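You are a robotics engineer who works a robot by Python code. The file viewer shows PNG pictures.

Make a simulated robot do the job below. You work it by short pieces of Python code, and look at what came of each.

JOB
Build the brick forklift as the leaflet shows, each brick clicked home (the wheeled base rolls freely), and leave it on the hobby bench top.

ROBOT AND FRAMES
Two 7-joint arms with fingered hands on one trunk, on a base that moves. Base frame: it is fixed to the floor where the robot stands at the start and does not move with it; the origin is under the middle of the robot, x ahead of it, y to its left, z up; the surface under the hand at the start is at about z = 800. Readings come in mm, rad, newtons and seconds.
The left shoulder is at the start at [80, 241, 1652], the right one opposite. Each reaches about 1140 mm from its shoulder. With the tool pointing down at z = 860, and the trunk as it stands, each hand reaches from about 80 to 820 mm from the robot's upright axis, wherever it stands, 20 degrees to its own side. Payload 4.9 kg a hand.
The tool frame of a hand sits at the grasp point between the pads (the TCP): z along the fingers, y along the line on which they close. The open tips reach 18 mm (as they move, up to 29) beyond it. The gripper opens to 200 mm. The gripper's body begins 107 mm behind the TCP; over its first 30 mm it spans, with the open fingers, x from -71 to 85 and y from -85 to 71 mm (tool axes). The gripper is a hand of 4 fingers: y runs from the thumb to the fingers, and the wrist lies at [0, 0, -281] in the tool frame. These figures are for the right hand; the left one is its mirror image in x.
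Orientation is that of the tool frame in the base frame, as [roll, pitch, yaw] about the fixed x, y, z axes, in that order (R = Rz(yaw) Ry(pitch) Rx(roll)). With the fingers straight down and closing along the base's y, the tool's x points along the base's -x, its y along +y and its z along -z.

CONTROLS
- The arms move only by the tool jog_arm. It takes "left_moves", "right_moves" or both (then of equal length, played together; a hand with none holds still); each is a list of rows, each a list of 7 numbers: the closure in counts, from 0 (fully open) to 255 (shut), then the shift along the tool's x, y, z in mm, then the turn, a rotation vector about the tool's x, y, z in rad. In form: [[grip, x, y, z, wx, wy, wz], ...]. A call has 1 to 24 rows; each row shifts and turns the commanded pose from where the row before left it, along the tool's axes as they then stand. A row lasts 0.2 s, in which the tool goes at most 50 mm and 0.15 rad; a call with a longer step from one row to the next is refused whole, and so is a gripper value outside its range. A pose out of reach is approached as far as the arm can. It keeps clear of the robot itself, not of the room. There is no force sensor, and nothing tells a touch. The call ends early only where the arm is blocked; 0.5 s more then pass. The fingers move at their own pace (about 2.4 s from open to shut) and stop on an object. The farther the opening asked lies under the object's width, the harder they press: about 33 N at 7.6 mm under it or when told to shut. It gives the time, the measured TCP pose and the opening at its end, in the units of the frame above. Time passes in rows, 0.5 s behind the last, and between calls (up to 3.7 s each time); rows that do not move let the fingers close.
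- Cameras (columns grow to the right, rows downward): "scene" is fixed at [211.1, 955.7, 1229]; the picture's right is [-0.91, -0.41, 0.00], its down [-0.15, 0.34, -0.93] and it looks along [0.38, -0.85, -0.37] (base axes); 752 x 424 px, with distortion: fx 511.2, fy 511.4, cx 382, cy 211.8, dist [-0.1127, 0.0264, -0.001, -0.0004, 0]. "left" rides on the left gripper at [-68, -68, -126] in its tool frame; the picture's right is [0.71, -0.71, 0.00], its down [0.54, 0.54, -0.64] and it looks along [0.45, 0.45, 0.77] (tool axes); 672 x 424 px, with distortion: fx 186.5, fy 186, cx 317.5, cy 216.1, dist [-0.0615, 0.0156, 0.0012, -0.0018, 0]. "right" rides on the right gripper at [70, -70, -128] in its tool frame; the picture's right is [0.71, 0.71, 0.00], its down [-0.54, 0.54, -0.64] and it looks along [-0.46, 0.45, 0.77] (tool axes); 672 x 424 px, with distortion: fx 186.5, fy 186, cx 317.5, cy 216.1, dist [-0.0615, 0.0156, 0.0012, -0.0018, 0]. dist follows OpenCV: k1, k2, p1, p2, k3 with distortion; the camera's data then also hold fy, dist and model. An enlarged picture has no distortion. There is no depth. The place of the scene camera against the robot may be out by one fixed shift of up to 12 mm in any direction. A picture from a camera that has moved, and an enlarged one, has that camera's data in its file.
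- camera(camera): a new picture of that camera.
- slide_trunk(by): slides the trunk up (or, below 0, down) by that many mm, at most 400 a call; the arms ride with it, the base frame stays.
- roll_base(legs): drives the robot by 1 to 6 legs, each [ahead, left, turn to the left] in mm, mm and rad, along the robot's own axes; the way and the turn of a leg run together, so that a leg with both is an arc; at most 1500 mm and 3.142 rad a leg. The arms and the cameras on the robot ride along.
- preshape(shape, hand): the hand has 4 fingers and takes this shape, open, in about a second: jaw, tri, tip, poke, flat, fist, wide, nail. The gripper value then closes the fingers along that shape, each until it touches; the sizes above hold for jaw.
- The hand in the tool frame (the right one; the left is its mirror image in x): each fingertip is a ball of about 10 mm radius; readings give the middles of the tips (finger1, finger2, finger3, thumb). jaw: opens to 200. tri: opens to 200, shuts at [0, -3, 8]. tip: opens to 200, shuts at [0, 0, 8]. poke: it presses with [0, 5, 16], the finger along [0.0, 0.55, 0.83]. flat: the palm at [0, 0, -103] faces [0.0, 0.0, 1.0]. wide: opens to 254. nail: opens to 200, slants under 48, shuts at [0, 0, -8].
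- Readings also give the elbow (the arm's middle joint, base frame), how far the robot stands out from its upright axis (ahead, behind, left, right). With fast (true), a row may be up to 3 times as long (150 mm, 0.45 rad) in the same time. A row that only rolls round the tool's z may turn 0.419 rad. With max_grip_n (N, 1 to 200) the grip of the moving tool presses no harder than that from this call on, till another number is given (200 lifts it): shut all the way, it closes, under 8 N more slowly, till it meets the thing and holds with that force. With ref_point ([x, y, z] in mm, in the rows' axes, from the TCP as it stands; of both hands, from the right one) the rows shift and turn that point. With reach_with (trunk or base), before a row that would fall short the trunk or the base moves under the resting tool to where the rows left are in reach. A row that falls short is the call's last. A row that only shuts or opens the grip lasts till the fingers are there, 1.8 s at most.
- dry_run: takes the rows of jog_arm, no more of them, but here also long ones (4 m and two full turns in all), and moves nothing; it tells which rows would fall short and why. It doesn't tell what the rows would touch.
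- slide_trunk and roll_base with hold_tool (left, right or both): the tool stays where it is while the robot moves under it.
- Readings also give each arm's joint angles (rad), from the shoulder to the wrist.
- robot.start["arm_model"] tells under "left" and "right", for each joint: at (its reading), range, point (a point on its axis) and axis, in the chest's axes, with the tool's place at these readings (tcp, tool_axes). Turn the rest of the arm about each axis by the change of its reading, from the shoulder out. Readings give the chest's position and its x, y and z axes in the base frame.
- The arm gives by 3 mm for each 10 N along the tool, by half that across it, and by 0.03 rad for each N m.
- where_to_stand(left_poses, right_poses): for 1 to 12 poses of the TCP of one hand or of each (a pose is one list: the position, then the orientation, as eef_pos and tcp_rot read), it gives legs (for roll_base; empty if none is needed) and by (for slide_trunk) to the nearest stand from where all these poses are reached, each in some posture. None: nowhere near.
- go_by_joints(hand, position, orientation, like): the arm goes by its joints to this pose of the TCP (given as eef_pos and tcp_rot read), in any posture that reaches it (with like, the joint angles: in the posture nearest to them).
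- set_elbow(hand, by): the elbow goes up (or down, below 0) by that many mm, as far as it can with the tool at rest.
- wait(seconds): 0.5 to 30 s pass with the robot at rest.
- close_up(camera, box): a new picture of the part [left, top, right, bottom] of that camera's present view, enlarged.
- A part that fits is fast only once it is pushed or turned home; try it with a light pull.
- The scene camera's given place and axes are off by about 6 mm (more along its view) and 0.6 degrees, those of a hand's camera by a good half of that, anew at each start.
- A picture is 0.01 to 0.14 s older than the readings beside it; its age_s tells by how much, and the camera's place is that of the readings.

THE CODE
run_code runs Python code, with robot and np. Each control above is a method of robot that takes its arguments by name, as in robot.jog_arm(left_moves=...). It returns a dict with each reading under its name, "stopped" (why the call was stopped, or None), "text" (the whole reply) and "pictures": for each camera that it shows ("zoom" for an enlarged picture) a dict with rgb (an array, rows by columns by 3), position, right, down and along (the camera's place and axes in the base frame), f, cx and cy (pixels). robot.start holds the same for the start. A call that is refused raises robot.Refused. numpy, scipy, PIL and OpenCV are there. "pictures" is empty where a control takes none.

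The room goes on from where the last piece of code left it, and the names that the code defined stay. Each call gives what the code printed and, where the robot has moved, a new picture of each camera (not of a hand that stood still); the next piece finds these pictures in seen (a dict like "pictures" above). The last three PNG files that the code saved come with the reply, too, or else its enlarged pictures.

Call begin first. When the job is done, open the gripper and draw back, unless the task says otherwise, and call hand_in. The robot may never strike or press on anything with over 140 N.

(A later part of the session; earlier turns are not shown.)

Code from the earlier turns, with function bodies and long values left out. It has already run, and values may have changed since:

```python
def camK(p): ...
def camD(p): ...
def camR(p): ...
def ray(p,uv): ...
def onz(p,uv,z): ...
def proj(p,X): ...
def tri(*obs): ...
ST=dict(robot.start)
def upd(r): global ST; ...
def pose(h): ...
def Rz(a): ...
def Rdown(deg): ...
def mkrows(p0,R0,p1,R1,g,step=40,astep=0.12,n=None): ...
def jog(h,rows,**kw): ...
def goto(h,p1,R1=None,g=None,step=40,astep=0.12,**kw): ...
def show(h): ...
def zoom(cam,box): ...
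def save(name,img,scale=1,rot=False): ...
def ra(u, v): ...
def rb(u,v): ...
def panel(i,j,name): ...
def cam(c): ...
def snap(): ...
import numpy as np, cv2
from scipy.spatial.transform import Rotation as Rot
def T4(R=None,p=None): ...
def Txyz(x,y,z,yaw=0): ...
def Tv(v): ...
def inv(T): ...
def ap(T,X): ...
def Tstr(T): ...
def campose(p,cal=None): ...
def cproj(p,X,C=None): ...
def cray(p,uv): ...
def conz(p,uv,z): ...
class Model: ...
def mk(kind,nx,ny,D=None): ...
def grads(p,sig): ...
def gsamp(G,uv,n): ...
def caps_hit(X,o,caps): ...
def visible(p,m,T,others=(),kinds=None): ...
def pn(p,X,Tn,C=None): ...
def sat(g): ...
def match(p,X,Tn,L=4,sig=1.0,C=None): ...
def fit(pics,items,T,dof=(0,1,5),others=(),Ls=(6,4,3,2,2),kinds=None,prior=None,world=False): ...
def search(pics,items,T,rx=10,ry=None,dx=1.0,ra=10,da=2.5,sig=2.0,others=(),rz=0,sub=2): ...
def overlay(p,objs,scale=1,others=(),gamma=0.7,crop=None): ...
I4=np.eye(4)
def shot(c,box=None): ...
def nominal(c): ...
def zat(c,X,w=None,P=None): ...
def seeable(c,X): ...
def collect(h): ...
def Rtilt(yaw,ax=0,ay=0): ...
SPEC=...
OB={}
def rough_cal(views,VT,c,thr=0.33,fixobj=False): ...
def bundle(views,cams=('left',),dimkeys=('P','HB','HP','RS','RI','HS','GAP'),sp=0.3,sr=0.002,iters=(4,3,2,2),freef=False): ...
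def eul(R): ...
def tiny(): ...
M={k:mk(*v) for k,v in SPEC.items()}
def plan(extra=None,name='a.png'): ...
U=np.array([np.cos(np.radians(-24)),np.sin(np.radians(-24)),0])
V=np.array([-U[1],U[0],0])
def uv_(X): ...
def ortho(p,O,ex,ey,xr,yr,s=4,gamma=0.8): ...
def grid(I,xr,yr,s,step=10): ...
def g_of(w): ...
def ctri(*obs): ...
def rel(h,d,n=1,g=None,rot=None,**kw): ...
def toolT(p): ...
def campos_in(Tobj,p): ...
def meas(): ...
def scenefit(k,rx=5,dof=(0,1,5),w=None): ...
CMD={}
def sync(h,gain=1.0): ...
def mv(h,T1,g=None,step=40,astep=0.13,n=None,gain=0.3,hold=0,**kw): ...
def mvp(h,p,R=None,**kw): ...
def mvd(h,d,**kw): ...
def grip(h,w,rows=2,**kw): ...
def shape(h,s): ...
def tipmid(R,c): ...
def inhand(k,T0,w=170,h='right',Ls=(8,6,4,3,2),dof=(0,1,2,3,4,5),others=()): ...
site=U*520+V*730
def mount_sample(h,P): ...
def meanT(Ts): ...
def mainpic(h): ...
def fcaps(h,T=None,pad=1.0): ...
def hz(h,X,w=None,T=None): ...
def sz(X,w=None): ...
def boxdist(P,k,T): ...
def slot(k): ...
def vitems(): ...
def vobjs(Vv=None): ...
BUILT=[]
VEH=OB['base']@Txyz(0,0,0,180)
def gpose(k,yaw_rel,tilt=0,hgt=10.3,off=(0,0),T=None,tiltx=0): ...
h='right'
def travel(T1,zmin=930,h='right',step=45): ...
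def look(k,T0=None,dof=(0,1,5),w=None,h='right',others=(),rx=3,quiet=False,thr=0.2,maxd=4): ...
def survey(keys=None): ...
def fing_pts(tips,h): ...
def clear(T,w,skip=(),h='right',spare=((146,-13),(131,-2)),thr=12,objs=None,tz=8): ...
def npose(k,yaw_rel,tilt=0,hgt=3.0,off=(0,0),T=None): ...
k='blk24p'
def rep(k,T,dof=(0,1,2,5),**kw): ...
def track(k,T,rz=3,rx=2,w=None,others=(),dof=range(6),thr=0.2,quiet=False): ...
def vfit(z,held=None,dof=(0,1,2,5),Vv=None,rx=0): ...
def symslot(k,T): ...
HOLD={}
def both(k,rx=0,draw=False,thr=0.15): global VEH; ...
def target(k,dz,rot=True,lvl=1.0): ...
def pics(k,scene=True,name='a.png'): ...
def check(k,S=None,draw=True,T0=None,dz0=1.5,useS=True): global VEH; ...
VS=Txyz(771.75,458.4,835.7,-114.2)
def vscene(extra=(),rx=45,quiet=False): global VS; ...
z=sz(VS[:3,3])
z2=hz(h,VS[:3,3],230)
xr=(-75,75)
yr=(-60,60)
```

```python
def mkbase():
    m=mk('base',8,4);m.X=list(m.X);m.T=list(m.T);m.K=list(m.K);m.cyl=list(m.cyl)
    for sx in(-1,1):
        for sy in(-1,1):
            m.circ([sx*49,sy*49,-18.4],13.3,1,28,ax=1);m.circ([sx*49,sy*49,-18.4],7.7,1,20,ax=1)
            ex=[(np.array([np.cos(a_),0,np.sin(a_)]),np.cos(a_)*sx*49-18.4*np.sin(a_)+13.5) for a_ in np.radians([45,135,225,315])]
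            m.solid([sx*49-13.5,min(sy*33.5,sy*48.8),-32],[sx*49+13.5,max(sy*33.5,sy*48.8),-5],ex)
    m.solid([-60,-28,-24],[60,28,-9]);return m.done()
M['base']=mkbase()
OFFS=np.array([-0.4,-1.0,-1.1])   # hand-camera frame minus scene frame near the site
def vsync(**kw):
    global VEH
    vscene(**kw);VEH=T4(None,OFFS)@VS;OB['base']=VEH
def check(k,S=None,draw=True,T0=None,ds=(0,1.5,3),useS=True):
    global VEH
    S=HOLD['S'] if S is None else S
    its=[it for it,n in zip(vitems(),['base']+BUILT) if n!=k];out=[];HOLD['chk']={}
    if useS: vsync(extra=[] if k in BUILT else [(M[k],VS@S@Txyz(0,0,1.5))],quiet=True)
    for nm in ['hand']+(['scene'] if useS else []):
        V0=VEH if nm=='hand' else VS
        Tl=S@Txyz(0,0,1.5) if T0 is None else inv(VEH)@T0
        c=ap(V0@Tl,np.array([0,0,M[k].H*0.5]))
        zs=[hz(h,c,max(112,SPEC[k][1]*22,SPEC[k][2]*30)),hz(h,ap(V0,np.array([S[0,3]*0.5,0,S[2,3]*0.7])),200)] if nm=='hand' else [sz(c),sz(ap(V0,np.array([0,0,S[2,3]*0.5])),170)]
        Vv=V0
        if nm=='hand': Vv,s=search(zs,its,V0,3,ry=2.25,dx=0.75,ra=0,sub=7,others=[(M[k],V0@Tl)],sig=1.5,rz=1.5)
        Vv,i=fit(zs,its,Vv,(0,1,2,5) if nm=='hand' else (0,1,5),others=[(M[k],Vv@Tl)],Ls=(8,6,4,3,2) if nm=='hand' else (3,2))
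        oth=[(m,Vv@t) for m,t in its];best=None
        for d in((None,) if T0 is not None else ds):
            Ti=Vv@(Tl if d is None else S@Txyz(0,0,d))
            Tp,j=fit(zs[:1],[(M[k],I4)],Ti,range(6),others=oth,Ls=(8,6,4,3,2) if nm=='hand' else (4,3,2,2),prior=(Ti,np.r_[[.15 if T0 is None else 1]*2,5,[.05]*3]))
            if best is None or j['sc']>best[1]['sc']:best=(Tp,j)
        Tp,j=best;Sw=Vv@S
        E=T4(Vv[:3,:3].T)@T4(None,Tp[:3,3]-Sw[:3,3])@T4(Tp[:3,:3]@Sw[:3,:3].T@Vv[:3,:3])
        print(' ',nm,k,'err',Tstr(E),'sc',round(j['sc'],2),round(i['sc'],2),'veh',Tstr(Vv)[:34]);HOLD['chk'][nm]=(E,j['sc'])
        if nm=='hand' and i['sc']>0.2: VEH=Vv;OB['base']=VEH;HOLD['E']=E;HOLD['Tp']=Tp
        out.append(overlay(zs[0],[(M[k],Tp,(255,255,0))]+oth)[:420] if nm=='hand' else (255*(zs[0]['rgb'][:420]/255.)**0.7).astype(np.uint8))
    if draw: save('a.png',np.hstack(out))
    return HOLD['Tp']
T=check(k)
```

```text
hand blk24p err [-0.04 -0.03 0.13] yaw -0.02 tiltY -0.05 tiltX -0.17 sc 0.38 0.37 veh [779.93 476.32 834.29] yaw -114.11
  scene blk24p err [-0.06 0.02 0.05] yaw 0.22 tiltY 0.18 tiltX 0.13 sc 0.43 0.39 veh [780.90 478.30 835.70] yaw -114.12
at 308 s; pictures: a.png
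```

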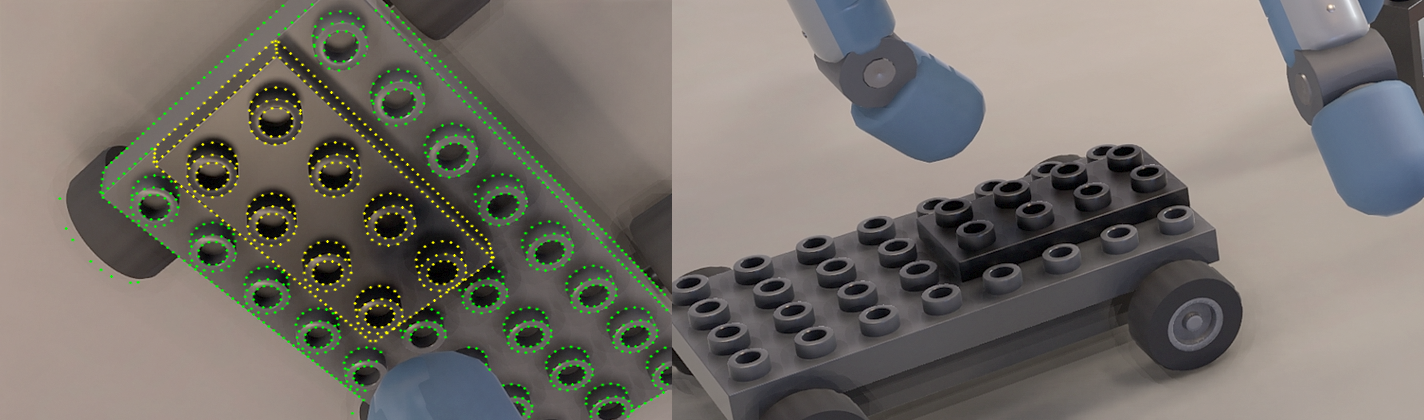

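```python
k='blk34';OB[k][2,3]=802.7
mvd(h,[0,0,40],step=20);shape(h,'nail');grip(h,65,rows=3)
def npose(k,yaw_rel,tilt=0,tz=-8.5,hc=6.8,off=(0,0),T=None):
    T=OB[k] if T is None else T;yaw=np.degrees(np.arctan2(T[1,0],T[0,0]))+yaw_rel
    R=Rtilt(yaw,0,tilt);c=ap(T,np.array([off[0],off[1],hc]));return T4(R,c-tz*R[:,2])
NP=lambda:npose(k,0,-5,3,8.5)
travel(T4(None,[0,0,40])@NP());show(h)
z,T=look(k,dof=(0,1,2,5));OB[k]=T
mv(h,T4(None,[0,0,14])@NP(),step=8,gain=0);z,T=look(k,dof=(0,1,2,5));OB[k]=T
mv(h,T4(None,[0,0,12])@NP(),step=8,gain=0);z,T=look(k,dof=(0,1,2,5));OB[k]=T
mv(h,T4(None,[0,0,2])@NP(),step=3,gain=0);z,T=rep(k,T)
for i in range(4):
    mvd(h,[0,0,-1.5],gain=0);z,T=rep(k,T)
save('a.png',overlay(z,[(M[k],T)]))
```

```text
grip 65 -> 65.6 [-0.6, 42.4, 4.2] [-0.4, -41.9, 4.3]
!! off right [ 2.7  -0.79 -2.95  0.   -0.    0.  ]
right [ 356.  -178.2  852.5] [  0.15  -4.81 -23.47] open 65.6 q [-0.19 -0.69  0.72  2.06  0.43 -1.42 -1.59] t 320.0
blk34 [351.06 -177.94 804.11] yaw -23.95 tiltY 0.00 tiltX 0.00 | tool [-6.76 -1.26 -49.17] yaw -0.23 tiltY 4.94 tiltX -0.06 0.38
blk34 [351.96 -177.61 803.41] yaw -23.66 tiltY 0.00 tiltX 0.00 | tool [-1.34 0.67 -26.17] yaw 0.28 tiltY 5.00 tiltX 0.02 0.37
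blk34 [352.57 -177.55 803.78] yaw -23.34 tiltY 0.00 tiltX 0.00 | tool [-1.22 0.30 -23.11] yaw 0.32 tiltY 5.00 tiltX 0.03 0.36
817.3 in tool [-0.54 0.29 -14.19] yaw -0.22 tiltY 5.00 tiltX -0.02 [-0.6, 42.4, 4.2] [-0.4, -41.9, 4.3] 65.6
815.8 in tool [-0.63 0.27 -13.04] yaw -0.18 tiltY 5.00 tiltX -0.02 [-0.6, 42.4, 4.2] [-0.4, -41.9, 4.3] 65.5
814.3 in tool [-0.62 0.45 -12.50] yaw -0.34 tiltY 5.00 tiltX -0.03 [-0.6, 42.4, 4.2] [-0.2, -42.2, 2.9] 65.5
812.8 in tool [-0.71 -0.19 -11.94] yaw -0.40 tiltY 5.00 tiltX -0.03 [0.1, 41.2, 2.9] [-0.2, -42.2, 2.9] 64.8
811.3 in tool [-0.66 -0.15 -11.78] yaw -0.44 tiltY 5.00 tiltX -0.04 [0.1, 41.2, 2.9] [-0.2, -42.2, 2.9] 64.0
at 325 s; pictures: scene, right, a.png
```

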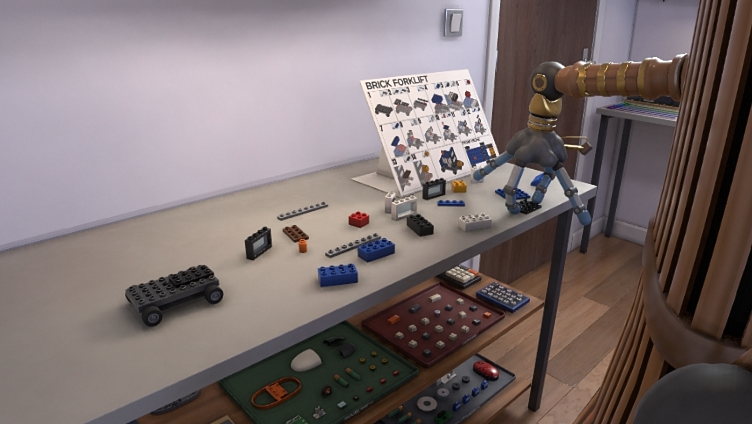

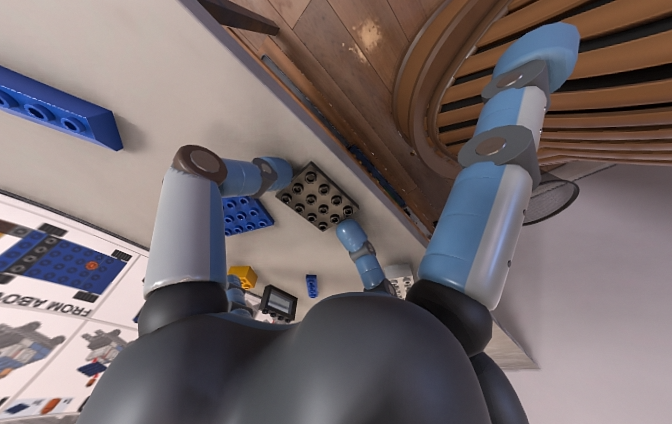

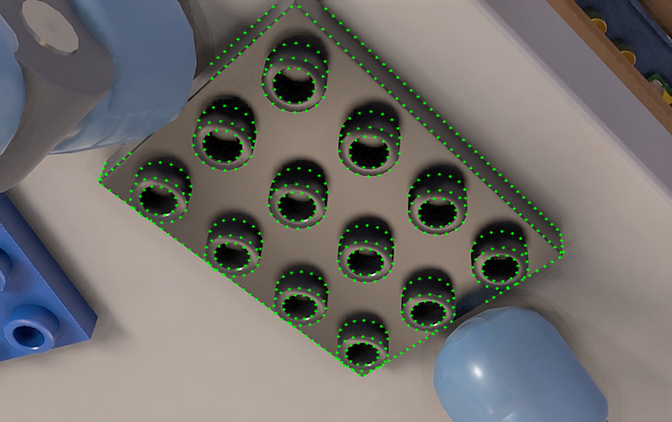

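```python
grip(h,0,rows=2,max_grip_n=5);z,T=rep(k,T,range(6),thr=0.1)
mvd(h,[0,0,-1.5],gain=0);z,T=rep(k,T,range(6),thr=0.1);za=overlay(z,[(M[k],T)]);print(ST['right_fingertips'])
Th=inv(CMD[h])@T
mvd(h,[0,0,12],n=2,gain=0);z,T=track(k,CMD[h]@Th,rz=9,thr=0);print(ST['right_fingertips'],T[2,3])
save('a.png',np.hstack([za[:420],overlay(z,[(M[k],T)])[:420]]))
```

```text
grip 0 -> 55.5 [-0.4, 35.7, -1.1] [0.3, -36.5, -0.9]
811.3 in tool [-1.08 -1.34 -9.90] yaw -1.69 tiltY 4.06 tiltX -2.17 [-0.4, 35.7, -1.1] [0.3, -36.5, -0.9] 55.5
809.8 in tool [-0.35 -1.46 -8.20] yaw -0.47 tiltY 5.22 tiltX -0.10 [0.1, 36.1, -5.7] [-0.3, -36.0, -4.4] 53.1
[[124.8, -0.1, 1.2], [0.1, 36.1, -5.7], [-126.1, 0.7, 2.6], [-0.3, -36.0, -4.4]]
t327.0 z821.8 blk34 in tool [-0.14 -0.59 -9.00] yaw -0.17 tiltY 5.29 tiltX 0.07 0.36 51.8
[[121.1, 0.5, 4.0], [-0.2, 34.1, -5.7], [-120.9, -0.7, 4.3], [-0.3, -36.0, -4.4]] 812.7892933899772
at 327 s; pictures: scene, right, a.png
```

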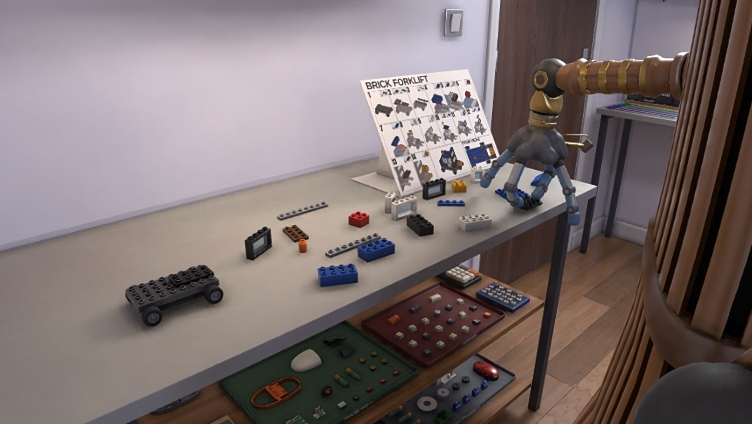

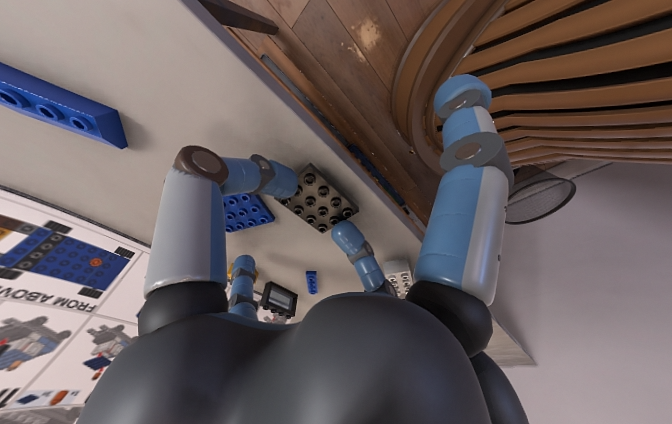

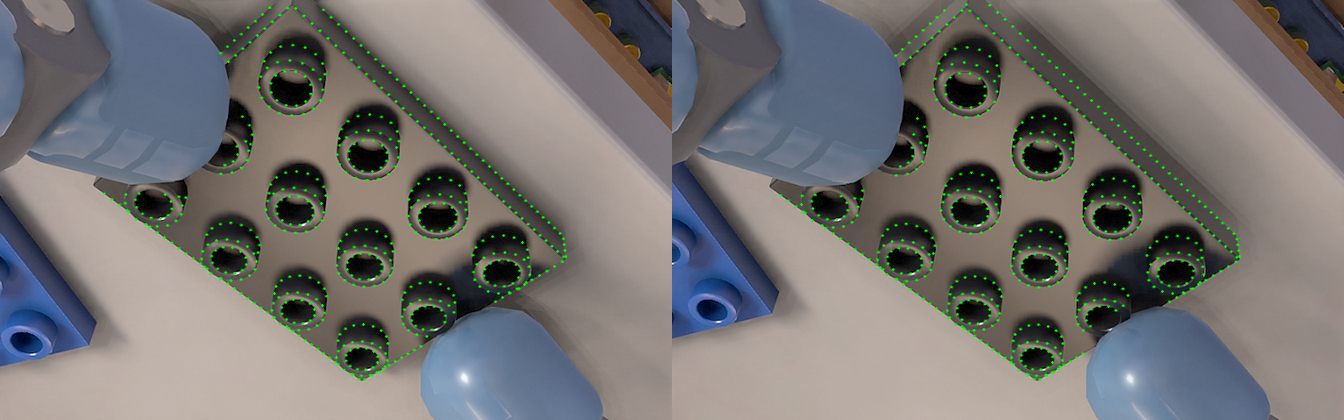

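```python
Th=inv(CMD[h])@T
upd(robot.wait(seconds=3));z,T=track(k,CMD[h]@Th);Th=inv(CMD[h])@T
mvd(h,U*25+[0,0,8],n=1,gain=0);z,T=track(k,CMD[h]@Th);Th=inv(CMD[h])@T
mvd(h,V*20,n=1,gain=0);z,T=track(k,CMD[h]@Th);Th=inv(CMD[h])@T
upd(robot.wait(seconds=3));z,T=track(k,CMD[h]@Th);Th=inv(CMD[h])@T
print(ST['right_fingertips']);save('a.png',sz(T[:3,3])['rgb'])
```

```text
t330.0 z821.8 blk34 in tool [-0.05 0.02 -8.78] yaw -0.22 tiltY 5.35 tiltX -0.88 0.36 51.5
t330.8 z829.8 blk34 in tool [-0.13 -0.07 -8.61] yaw -0.30 tiltY 5.31 tiltX -0.95 0.34 51.5
t331.6 z829.8 blk34 in tool [-0.17 -0.10 -8.56] yaw -0.34 tiltY 5.26 tiltX -1.02 0.36 51.5
t334.6 z829.8 blk34 in tool [-0.14 -0.07 -8.61] yaw -0.32 tiltY 5.28 tiltX -0.99 0.35 51.5
[[121.1, 0.5, 4.0], [-0.1, 34.4, -6.8], [-121.1, -0.3, 2.9], [-0.2, -36.2, -5.3]]
at 335 s; pictures: scene, right, a.png
```

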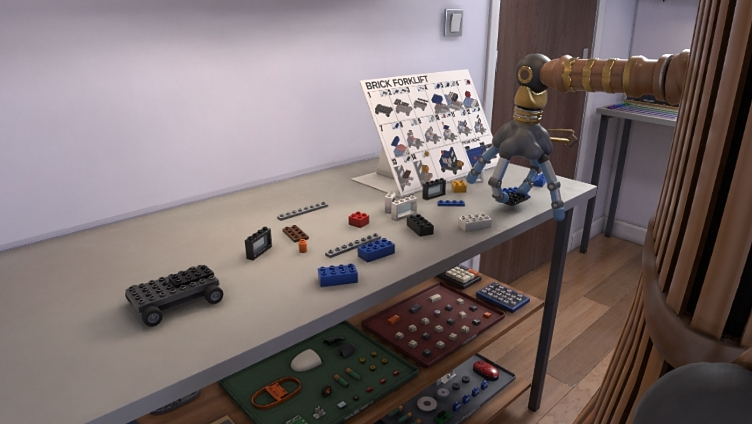

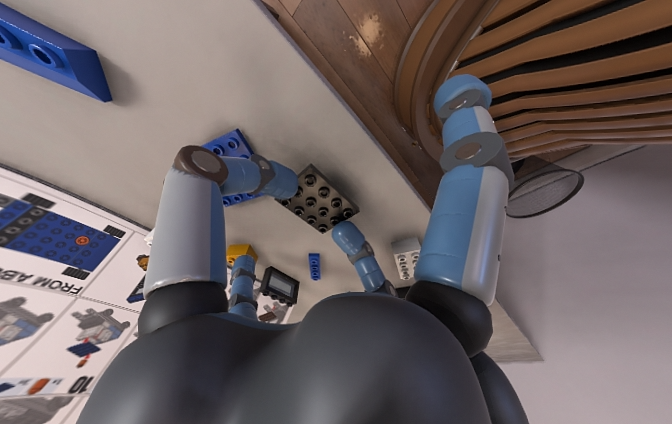

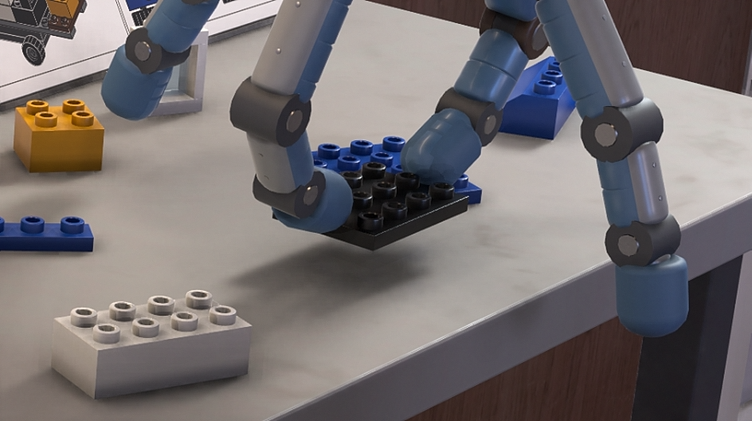

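```python
def align(k,dz,tol=0.35,n=5,g=0.75):
    for i in range(n):
        T1=target(k,dz);E=HOLD['E']
        if i>0:
            D=inv(CMD[h])@T1;v=np.r_[D[:3,3],Rot.from_matrix(D[:3,:3]).as_rotvec()]*g;T1=CMD[h]@Tv(v)
        mv(h,T1,step=4,gain=0);E=both(k)
        yaw=abs(np.degrees(np.arctan2(E[1,0],E[0,0]))) if SPEC[k][0]!='round' else 0
        if np.hypot(*E[:2,3])<tol and yaw<0.5 and abs(E[2,3]-dz)<1.0: return True
    return False
def bring(k,yaw,zmin=890,hover=25,step=30):
    """yaw: wanted tool yaw (deg) at the vehicle, picks the slot's symmetry"""
    vsync()
    n={'round':1,'slope':1}.get(SPEC[k][0],4 if SPEC[k][1]==SPEC[k][2] else 2)
    c=[slot(k)@Txyz(0,0,0,360/n*i) for i in range(n)]
    HOLD['S']=max(c,key=lambda S:(VEH@S@inv(HOLD['T']))[:3,0]@Rdown(yaw)[:,0])
    travel(target(k,hover),zmin=zmin,step=step);show(h)
    vsync(extra=[(M[k],CMD[h]@HOLD['T'])],rx=20);return both(k,rx=3)
HOLD['T']=Th
mvd(h,U*30+[0,0,60],step=12)
bring(k,-114)
align(k,12,1.0,1);align(k,6,0.4,5);pics(k)
```

```text
scene veh [780.88 478.41 835.70] yaw -114.13 til moved [0. 0.] 0.42
right [797.7 513.1 867.3] [   1.18   -5.61 -113.94] open 50.8 q [-0.62  0.73 -0.08  0.67 -0.01 -1.48  1.1 ] t 344.2
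scene veh [780.93 478.33 835.70] yaw -114.14 til moved [0.06 0.09] 0.38
t344 z868.1 err(veh axes) [1.23 2.25 24.45] yaw -0.23 tiltY -0.63 tiltX 0.18 | inhand [ 0.28 -0.06  8.33] veh [779.15 479.18 835.06] 0.41 50.8
t345 z855.7 err(veh axes) [-1.82 -0.29 11.52] yaw -0.34 tiltY -0.08 tiltX -0.02 | inhand [ 0.3  -0.08  8.3 ] veh [778.86 477.34 835.56] 0.43 50.8
t347 z850.2 err(veh axes) [0.34 0.46 5.68] yaw 0.09 tiltY -0.05 tiltX -0.02 | inhand [ 0.31 -0.08  8.3 ] veh [778.5  477.88 835.88] 0.46 50.8
t347 z850.4 err(veh axes) [0.31 0.36 5.67] yaw 0.11 tiltY -0.01 tiltX -0.01 | inhand [ 0.31 -0.07  8.31] veh [778.31 478.21 836.13] 0.45 50.8
t348 z850.6 err(veh axes) [-0.25 -0.34 6.72] yaw 0.12 tiltY 0.01 tiltX 0.01 | inhand [ 0.31 -0.08  8.3 ] veh [778.51 477.77 835.33] 0.45 50.8
t348 z850.1 err(veh axes) [-0.26 -0.10 5.24] yaw 0.76 tiltY -0.04 tiltX -0.06 | inhand [ 0.7  -0.15  8.28] veh [778.49 477.99 836.26] 0.45 50.8
t349 z850.7 err(veh axes) [0.83 -0.57 6.31] yaw 0.27 tiltY -0.01 tiltX -0.02 | inhand [ 0.71 -0.16  8.27] veh [779.3  478.61 835.77] 0.44 50.8
at 349 s; pictures: scene, right, a.png
```

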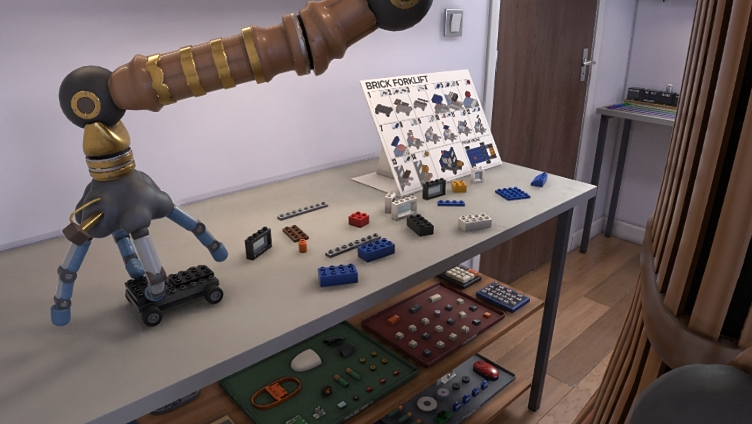

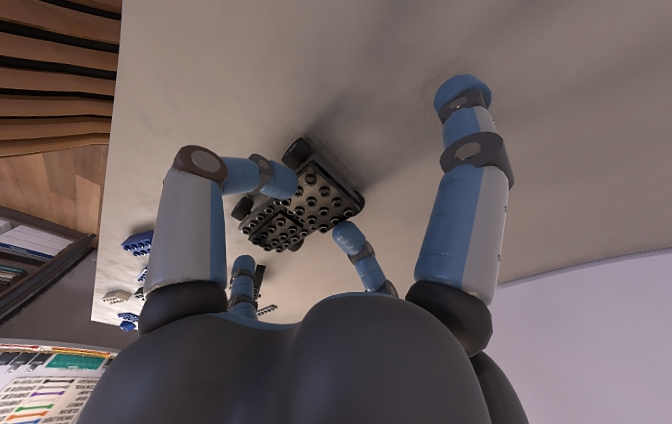

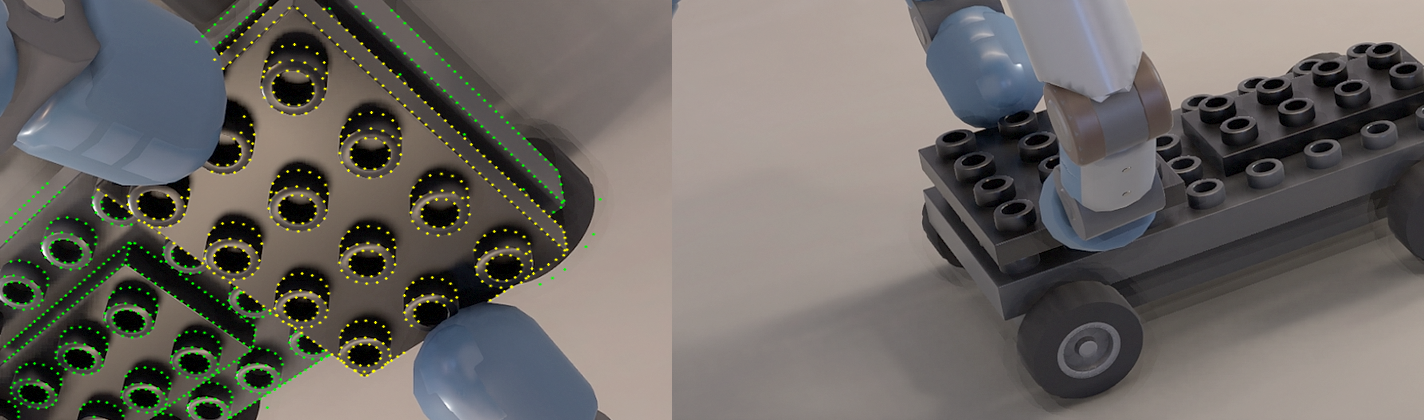

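```python
def setdown(k,steps=4):
    z0=VEH[2,3];last=None
    for i in range(steps):
        E=HOLD['E'];d=-(VEH[:3,:3]@E[:3,3])*0.7 if np.hypot(*E[:2,3])>0.35 and E[2,3]>3.6 else np.zeros(3);d[2]=-1.0
        mvd(h,d,gain=0);E=both(k)
        if last is not None and last-E[2,3]<0.25 and E[2,3]<4.6: break
        last=E[2,3]
align(k,4.8,0.5,3);setdown(k);pics(k)
```

```text
t349 z849.2 err(veh axes) [-0.42 0.92 5.50] yaw -0.24 tiltY -0.00 tiltX 0.00 | inhand [ 0.7  -0.15  8.29] veh [778.45 478.53 835.05] 0.45 50.8
t350 z848.6 err(veh axes) [-0.20 -0.14 4.18] yaw 0.03 tiltY 0.27 tiltX 0.06 | inhand [ 0.78 -0.16  8.29] veh [778.75 478.38 835.84] 0.45 50.7
t350 z847.6 err(veh axes) [-0.28 -0.17 4.25] yaw 0.02 tiltY 0.31 tiltX 0.03 | inhand [ 0.71 -0.2   8.18] veh [778.48 478.34 834.88] 0.45 50.7
t351 z846.6 err(veh axes) [-0.17 -0.12 3.89] yaw -0.01 tiltY 0.19 tiltX 0.01 | inhand [ 0.5  -0.07  8.05] veh [778.5  478.23 834.39] 0.45 50.6
t351 z845.6 err(veh axes) [-0.15 -0.08 3.81] yaw -0.03 tiltY 0.11 tiltX 0.02 | inhand [ 0.35 -0.21  7.93] veh [778.26 478.21 833.6 ] 0.45 50.5
at 351 s; pictures: scene, a.png
```

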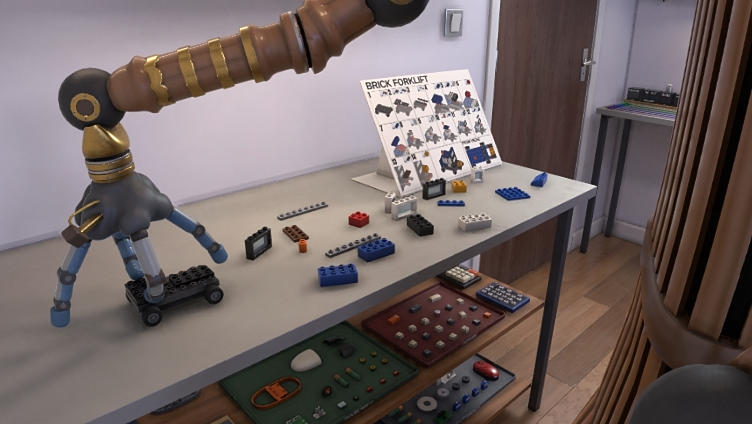

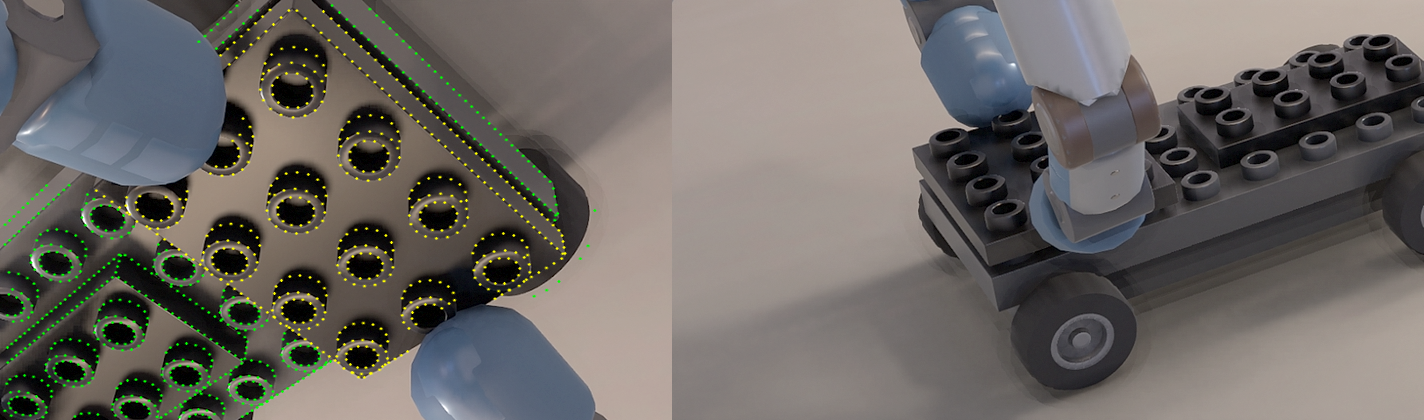

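```python
def release(w,up=1.5,up2=14):
    if up: mvd(h,[0,0,up],gain=0)
    grip(h,w,rows=3);mvd(h,[0,0,up2],step=5,gain=0)
def vyaw(): return np.degrees(np.arctan2(VEH[1,0],VEH[0,0]))
def force(): return (ST[h+'_eef_pos'][2]-CMD[h][2,3])/0.3
def press(zc,F,step=1.5,n=4,verbose=True):
    """go down from just above contact height zc until the arm has given F newtons' worth"""
    log=[]
    for i in range(40):
        mvd(h,[0,0,-3.0],step=step,gain=0);f=force();log.append((round(ST[h+'_eef_pos'][2],1),round(f)))
        if f>=F-4 or CMD[h][2,3]<zc-F*0.3-9: break
    if verbose: print('press (z,F):',log,'xy',np.array(ST[h+'_eef_pos'][:2])-CMD[h][:2,3])
    return log
def unpress(up=25):
    d=ST[h+'_eef_pos'][2]-CMD[h][2,3]
    if d>3.5: mvd(h,[0,0,d-3],step=2,gain=0)
    mvd(h,[0,0,7],step=0.7,gain=0);mvd(h,[0,0,up],step=8,gain=0.4)
release(61,2.5);T=check(k,ds=(3,))
E=HOLD['chk']['hand'][0];assert np.hypot(*E[:2,3])<0.8
mvd(h,[0,0,30],step=15);shape(h,'tip');grip(h,14,rows=4,max_grip_n=200)
vsync();c=ap(VEH@HOLD['S'],np.array([0,0,3.3+6.1+4.2+17.2]))+VEH[:3,0]*2
mvp(h,c+[0,0,12],Rdown(vyaw()),step=10);check(k,ds=(3,),useS=False,draw=False)
c=ap(VEH@HOLD['S'],np.array([0,0,3.3+6.1+4.2+17.2]))+VEH[:3,0]*2
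mvp(h,c+[0,0,1],step=4,gain=0);press(c[2],56);save('b.png',sz(c-[0,0,25])['rgb'])
unpress();grip(h,90);T=check(k)
```

```text
grip 61 -> 60.7 [-0.4, 40.6, 0.6] [-0.1, -41.4, 0.2]
  hand blk34 err [-0.02 0.02 2.75] yaw -0.01 tiltY -1.91 tiltX -0.80 sc 0.12 0.41 veh [777.49 476.86 836.02] yaw -114.88
  scene blk34 err [-0.01 0.00 2.96] yaw 0.11 tiltY 0.28 tiltX 0.01 sc 0.11 0.39 veh [779.31 476.70 835.70] yaw -115.06
grip 14 -> 13.9 [-0.7, 17.6, 8.1] [-0.3, -16.8, 8.0]
scene veh [779.15 476.84 835.70] yaw -115.02 til moved [ 0.02 -0.1 ] 0.34
  hand blk34 err [-0.00 -0.01 2.32] yaw 1.45 tiltY 0.97 tiltX 0.00 sc 0.11 0.44 veh [778.16 476.78 835.33] yaw -114.98
press (z,F): [(863.3, -4), (863.7, 8), (860.3, 6), (859.9, 15), (860.8, 28), (861.3, 40), (859.3, 43), (858.8, 51), (857.7, 58)] xy [3.69 4.88]
grip 90 -> 88.8 [-0.1, 54.8, 7.7] [0.1, -54.8, 9.1]
  hand blk34 err [-0.01 -0.02 0.17] yaw 0.00 tiltY 0.26 tiltX -0.23 sc 0.39 0.42 veh [777.92 477.94 834.63] yaw -114.37
  scene blk34 err [0.05 -0.01 -0.00] yaw 0.15 tiltY 0.17 tiltX -0.13 sc 0.41 0.4 veh [779.37 478.24 835.70] yaw -114.39
at 379 s; pictures: scene, right, b.png, a.png
```

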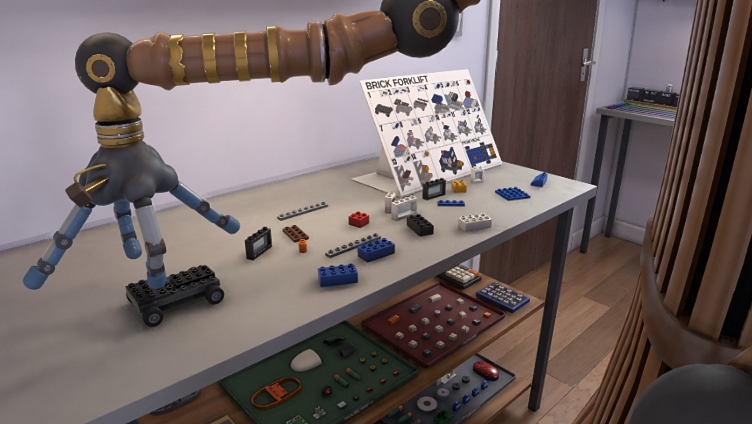

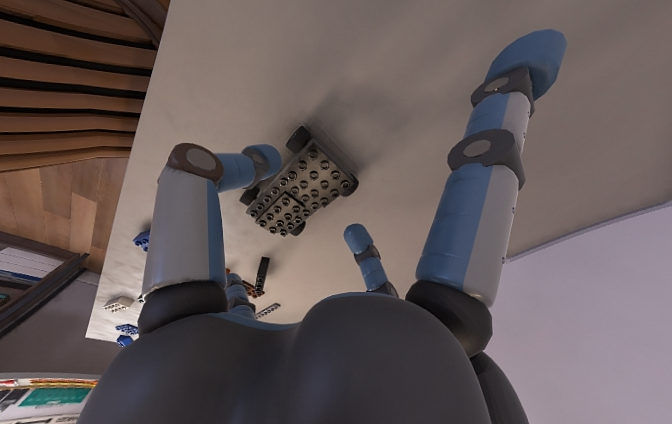

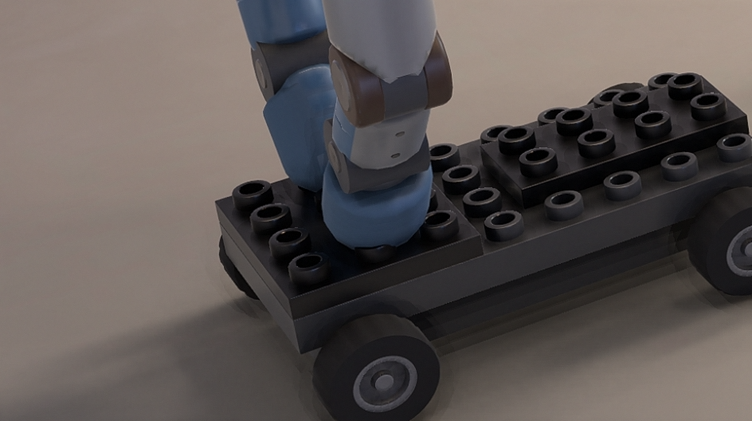

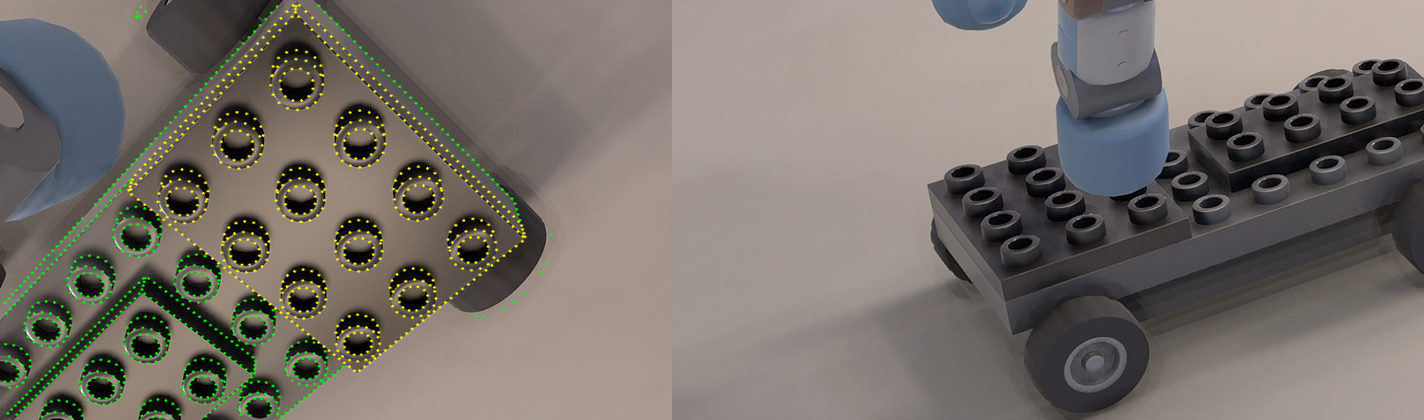

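```python
BUILT.append('blk34');del OB['blk34'],OB['blk24p']
def press(zc,F,step=1.5,comp=0.07,verbose=True):
    log=[];sh=np.array(ST['chest position'])+np.array([73,-241 if h=='right' else 241,0]);rad=CMD[h][:3,3]-sh;rad[2]=0;rad/=np.linalg.norm(rad)
    f=0;applied=0;p0=CMD[h][:3,3].copy()
    for i in range(40):
        fn=f+10 if f>3 else 0;d=max(0,fn*comp-applied);applied+=d
        mvd(h,np.array([0,0,-3.0])-rad*d,step=step,gain=0);f=force();log.append((round(ST[h+'_eef_pos'][2],1),round(f)))
        if f>=F-4 or CMD[h][2,3]<zc-F*0.3-9: break
    HOLD['comp']=rad*applied;dev=np.array(ST[h+'_eef_pos'])-p0
    if verbose: print('press (z,F):',log,'drift u,v',uv_(dev))
    return log
def unpress(up=25):
    d=max(0,ST[h+'_eef_pos'][2]-CMD[h][2,3]);c=HOLD['comp']
    if d>3.5: mvd(h,np.array([0,0,d-3])+c*(d-3)/d,step=2,gain=0);c=c*3/d
    mvd(h,np.array([0,0,3])+c,step=0.7,gain=0);mvd(h,[0,0,4],step=0.7,gain=0);mvd(h,[0,0,up],step=8,gain=0.4)
mvd(h,[0,0,70]-V*60,step=25)
upd(robot.slide_trunk(by=-50));sync('right');sync('left');show(h)
for k in('grayA','grayB'):
    for off in(29,34,-29,-34): print(k,off,clear(npose(k,-180,off=(off,0)),26,(k,),tz=-8.5,spare=((146,-13),)))
k='grayB';shape(h,'nail');grip(h,24,rows=4)
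NP=lambda:npose(k,-180,off=(-29,0))
def approach(k,NP,dzs=(40,12,10)):
    travel(T4(None,[0,0,dzs[0]])@NP(),zmin=900);show(h)
    for i,dz in enumerate(dzs):
        if i: mv(h,T4(None,[0,0,dz])@NP(),step=8,gain=0)
        z,T=look(k,dof=(0,1,2,5),rx=5 if i==0 else 2);OB[k]=T
    return z,T
z,T=approach(k,NP)
mv(h,T4(None,[0,0,1])@NP(),step=3,gain=0);z,T=rep(k,T)
for i in range(2):
    mvd(h,[0,0,-1.3],gain=0);z,T=rep(k,T)
save('a.png',overlay(z,[(M[k],T)]))
```

```text
right [770.8 456.2 906.8] [  -0.03    0.   -115.08] open 88.9 q [-0.55  0.48 -0.04  1.32  0.02 -1.8   1.03] t 381.9
grayA 29 {'s+:table': 0.9, 's-:table': 0.9, 't:blueA': -6.5}
grayA 34 {'s+:table': 0.9, 's-:table': 0.9, 't:blueA': -1.5}
grayA -29 {'s+:table': 0.9, 's-:blk24': -12.4, 's-:table': 0.9, 't:blueA': -13.0}
grayA -34 {'s+:table': 0.9, 's-:blk24': -11.3, 's-:table': 0.9, 't:blueA': -13.0}
grayB 29 {'s+:table': 0.8, 's-:table': 0.8}
grayB 34 {'s+:table': 0.8, 's-:table': 0.8}
grayB -29 {'s+:table': 0.8, 's-:table': 0.8}
grayB -34 {'s+:table': 0.8, 's-:table': 0.8}
grip 24 -> 23.8 [-0.4, 21.5, -8.1] [0.5, -21.9, -8.8]
right [795.5  40.  839.8] [  -0.21    0.   -112.68] open 23.8 q [-0.    0.28  0.13  1.46 -0.04 -1.74  0.27] t 390.8
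grayB [802.34 67.80 803.30] yaw 66.54 tiltY 0.00 tiltX 0.00 | tool [-29.25 -2.80 -37.25] yaw 179.52 tiltY -0.00 tiltX -0.06 0.42
grayB [804.46 67.41 802.58] yaw 66.54 tiltY 0.00 tiltX 0.00 | tool [-29.49 2.10 -11.02] yaw -179.99 tiltY 0.00 tiltX 0.00 0.43
grayB [804.44 67.42 802.51] yaw 66.54 tiltY 0.00 tiltX 0.00 | tool [-29.00 -0.02 -8.36] yaw -180.00 tiltY 0.00 tiltX 0.00 0.48
801.8 in tool [-29.37 0.53 0.87] yaw -179.99 tiltY 0.00 tiltX 0.00 [-0.4, 21.5, -8.1] [0.5, -21.9, -8.8] 23.8
800.5 in tool [-29.20 1.00 1.24] yaw -179.97 tiltY 0.00 tiltX 0.00 [-0.4, 21.5, -8.1] [0.2, -20.6, -7.4] 24.1
799.2 in tool [-28.90 0.46 1.65] yaw -179.97 tiltY 0.00 tiltX 0.00 [-0.1, 21.2, -7.8] [0.5, -21.6, -7.9] 25.2
at 395 s; pictures: scene, right, left, a.png
```

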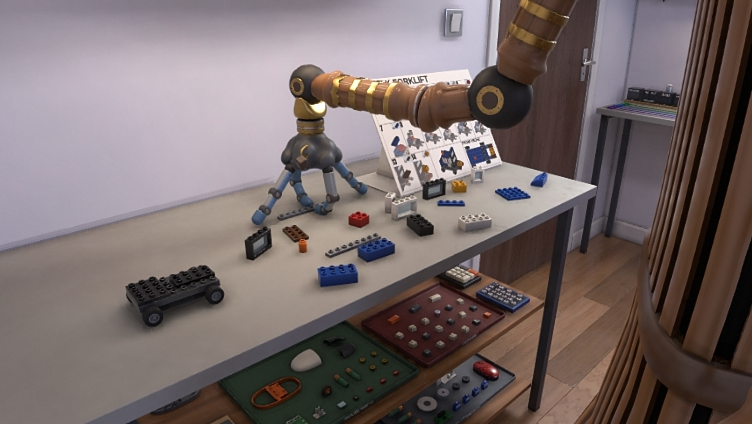

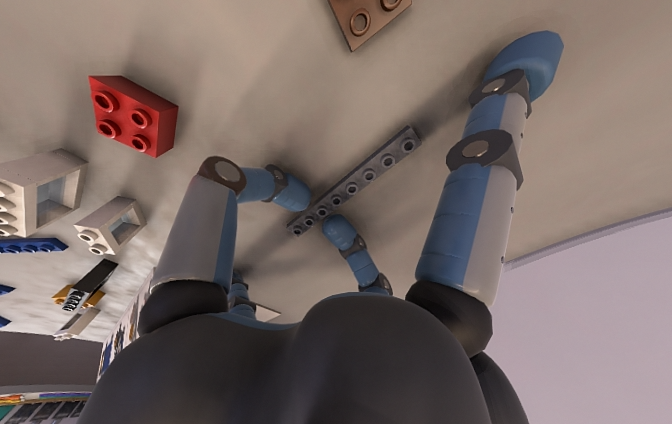

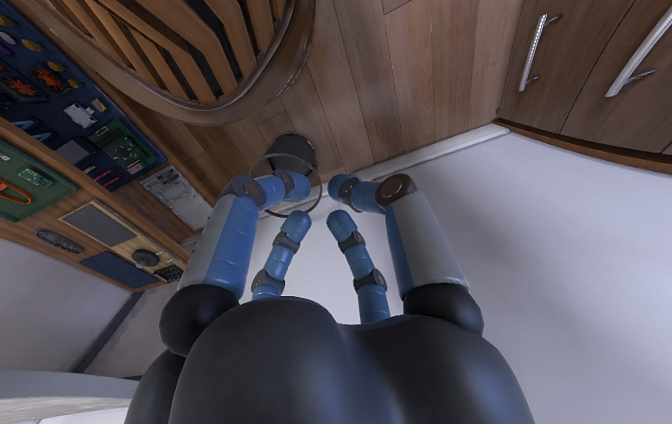

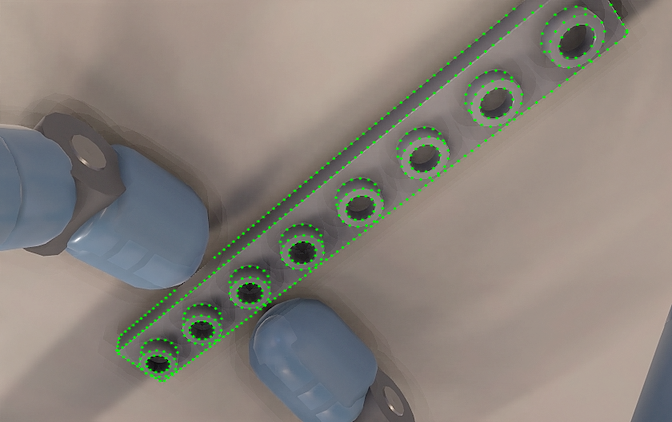

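```python
grip(h,11,rows=3,max_grip_n=8);z,T=rep(k,T,(0,1,2,5),thr=0.1);print(ST['right_fingertips'])
Th=inv(CMD[h])@T
mvd(h,[0,0,9],n=2,gain=0);z,T=track(k,CMD[h]@Th,rz=5,thr=0);print(ST['right_fingertips'],T[2,3]);Th=inv(CMD[h])@T
upd(robot.wait(seconds=3));z,T=track(k,CMD[h]@Th,rz=5,thr=0);print(ST['right_fingertips'],T[2,3])
save('a.png',np.hstack([overlay(z,[(M[k],T)])[:420],sz(T[:3,3])['rgb'][:420]]))
```

```text
grip 11 -> 14.7 [-0.4, 13.6, -10.4] [-0.3, -15.3, -10.1]
799.2 in tool [-29.26 -0.65 1.45] yaw 179.08 tiltY 0.00 tiltX 0.00 [-0.4, 13.6, -10.4] [-0.3, -15.3, -10.1] 14.7
[[139.6, -0.4, -7.0], [-0.4, 13.6, -10.4], [-136.1, -0.1, -6.2], [-0.3, -15.3, -10.1]]
t396.7 z808.2 grayB in tool [-29.20 -0.87 -1.07] yaw 179.59 tiltY 1.15 tiltX 0.12 0.44 12.8
[[129.7, 0.3, -0.7], [0.0, 13.7, -8.5], [-130.8, -0.1, -0.8], [0.1, -15.6, -8.5]] 807.1470317492415
t399.7 z808.2 grayB in tool [-28.90 -0.62 -3.25] yaw 179.54 tiltY 1.54 tiltX 1.66 0.43 10.0
[[141.7, 0.0, -10.4], [0.0, 13.8, -7.9], [-141.6, -0.2, -10.7], [0.3, -14.7, -8.6]] 804.9657764219345
at 400 s; pictures: scene, right, a.png
```

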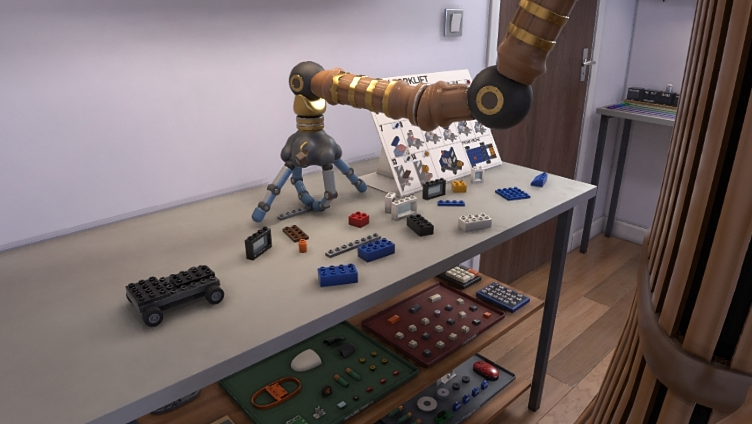

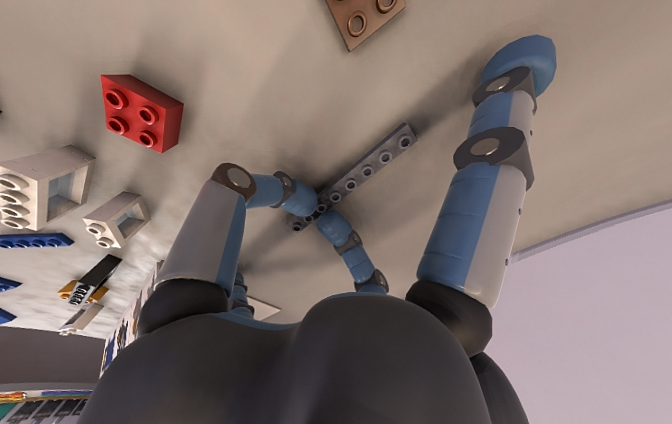

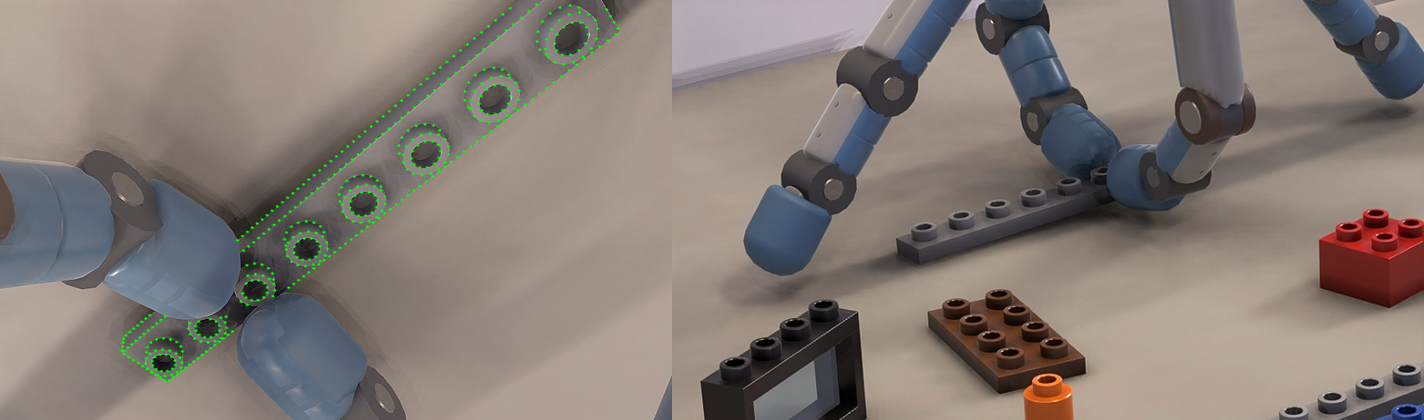

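```python
mvd(h,[0,0,-2.5],gain=0);grip(h,24,rows=3);mvd(h,[0,0,8],gain=0)
OB[k][2,3]=802.6
NP=lambda:npose(k,-180,off=(0,0))
mv(h,T4(None,[0,0,12])@NP(),step=8,gain=0);z,T=look(k,dof=(0,1,2,5));OB[k]=T
mv(h,T4(None,[0,0,9])@NP(),step=8,gain=0);z,T=look(k,dof=(0,1,2,5));OB[k]=T
mv(h,T4(None,[0,0,0.5])@NP(),step=3,gain=0);z,T=rep(k,T)
grip(h,0,rows=3,max_grip_n=5);z,T=rep(k,T,(0,1,2,5),thr=0.1)
Th=inv(CMD[h])@T
mvd(h,[0,0,10],n=2,gain=0);z,T=track(k,CMD[h]@Th,rz=5,thr=0);print(ST['right_fingertips'],T[2,3]);Th=inv(CMD[h])@T
upd(robot.wait(seconds=4));z,T=track(k,CMD[h]@Th,rz=5,thr=0);print(ST['right_fingertips'],T[2,3]);Th=inv(CMD[h])@T
save('a.png',np.hstack([overlay(z,[(M[k],T)])[:420],sz(T[:3,3])['rgb'][:420]]))
```

```text
grip 24 -> 23.6 [0.1, 21.7, -7.0] [0.0, -21.7, -7.5]
grayB [803.39 67.13 802.10] yaw 66.13 tiltY 0.00 tiltX 0.00 | tool [0.68 -0.85 -10.80] yaw 179.59 tiltY 0.00 tiltX 0.00 0.46
grayB [803.31 67.63 802.43] yaw 66.22 tiltY 0.00 tiltX 0.00 | tool [-0.42 -0.27 -6.98] yaw -179.91 tiltY 0.00 tiltX 0.00 0.45
801.2 in tool [-0.64 0.44 0.61] yaw -179.92 tiltY 0.00 tiltX 0.00 [0.1, 21.7, -7.0] [0.0, -21.7, -7.5] 23.9
grip 0 -> 9.6 [-0.2, 13.7, -8.1] [0.1, -14.7, -7.7]
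801.2 in tool [-0.46 0.84 -1.80] yaw -178.93 tiltY 0.00 tiltX 0.00 [-0.2, 13.7, -8.1] [0.1, -14.7, -7.7] 9.6
t407.4 z811.2 grayB in tool [-0.58 -0.80 -1.20] yaw 179.60 tiltY -0.03 tiltX 0.45 0.44 9.6
[[123.2, -0.1, 2.6], [-0.2, 13.7, -8.1], [-122.9, 0.0, 1.3], [0.1, -14.7, -7.7]] 810.0266999088565
t411.4 z811.2 grayB in tool [-0.61 -0.83 -1.17] yaw 179.61 tiltY -0.05 tiltX 0.48 0.44 9.6
[[122.5, 0.7, 3.0], [-0.2, 13.7, -8.1], [-123.2, 0.0, 2.7], [0.1, -14.7, -7.7]] 810.0558929560384
at 411 s; pictures: scene, right, a.png
```

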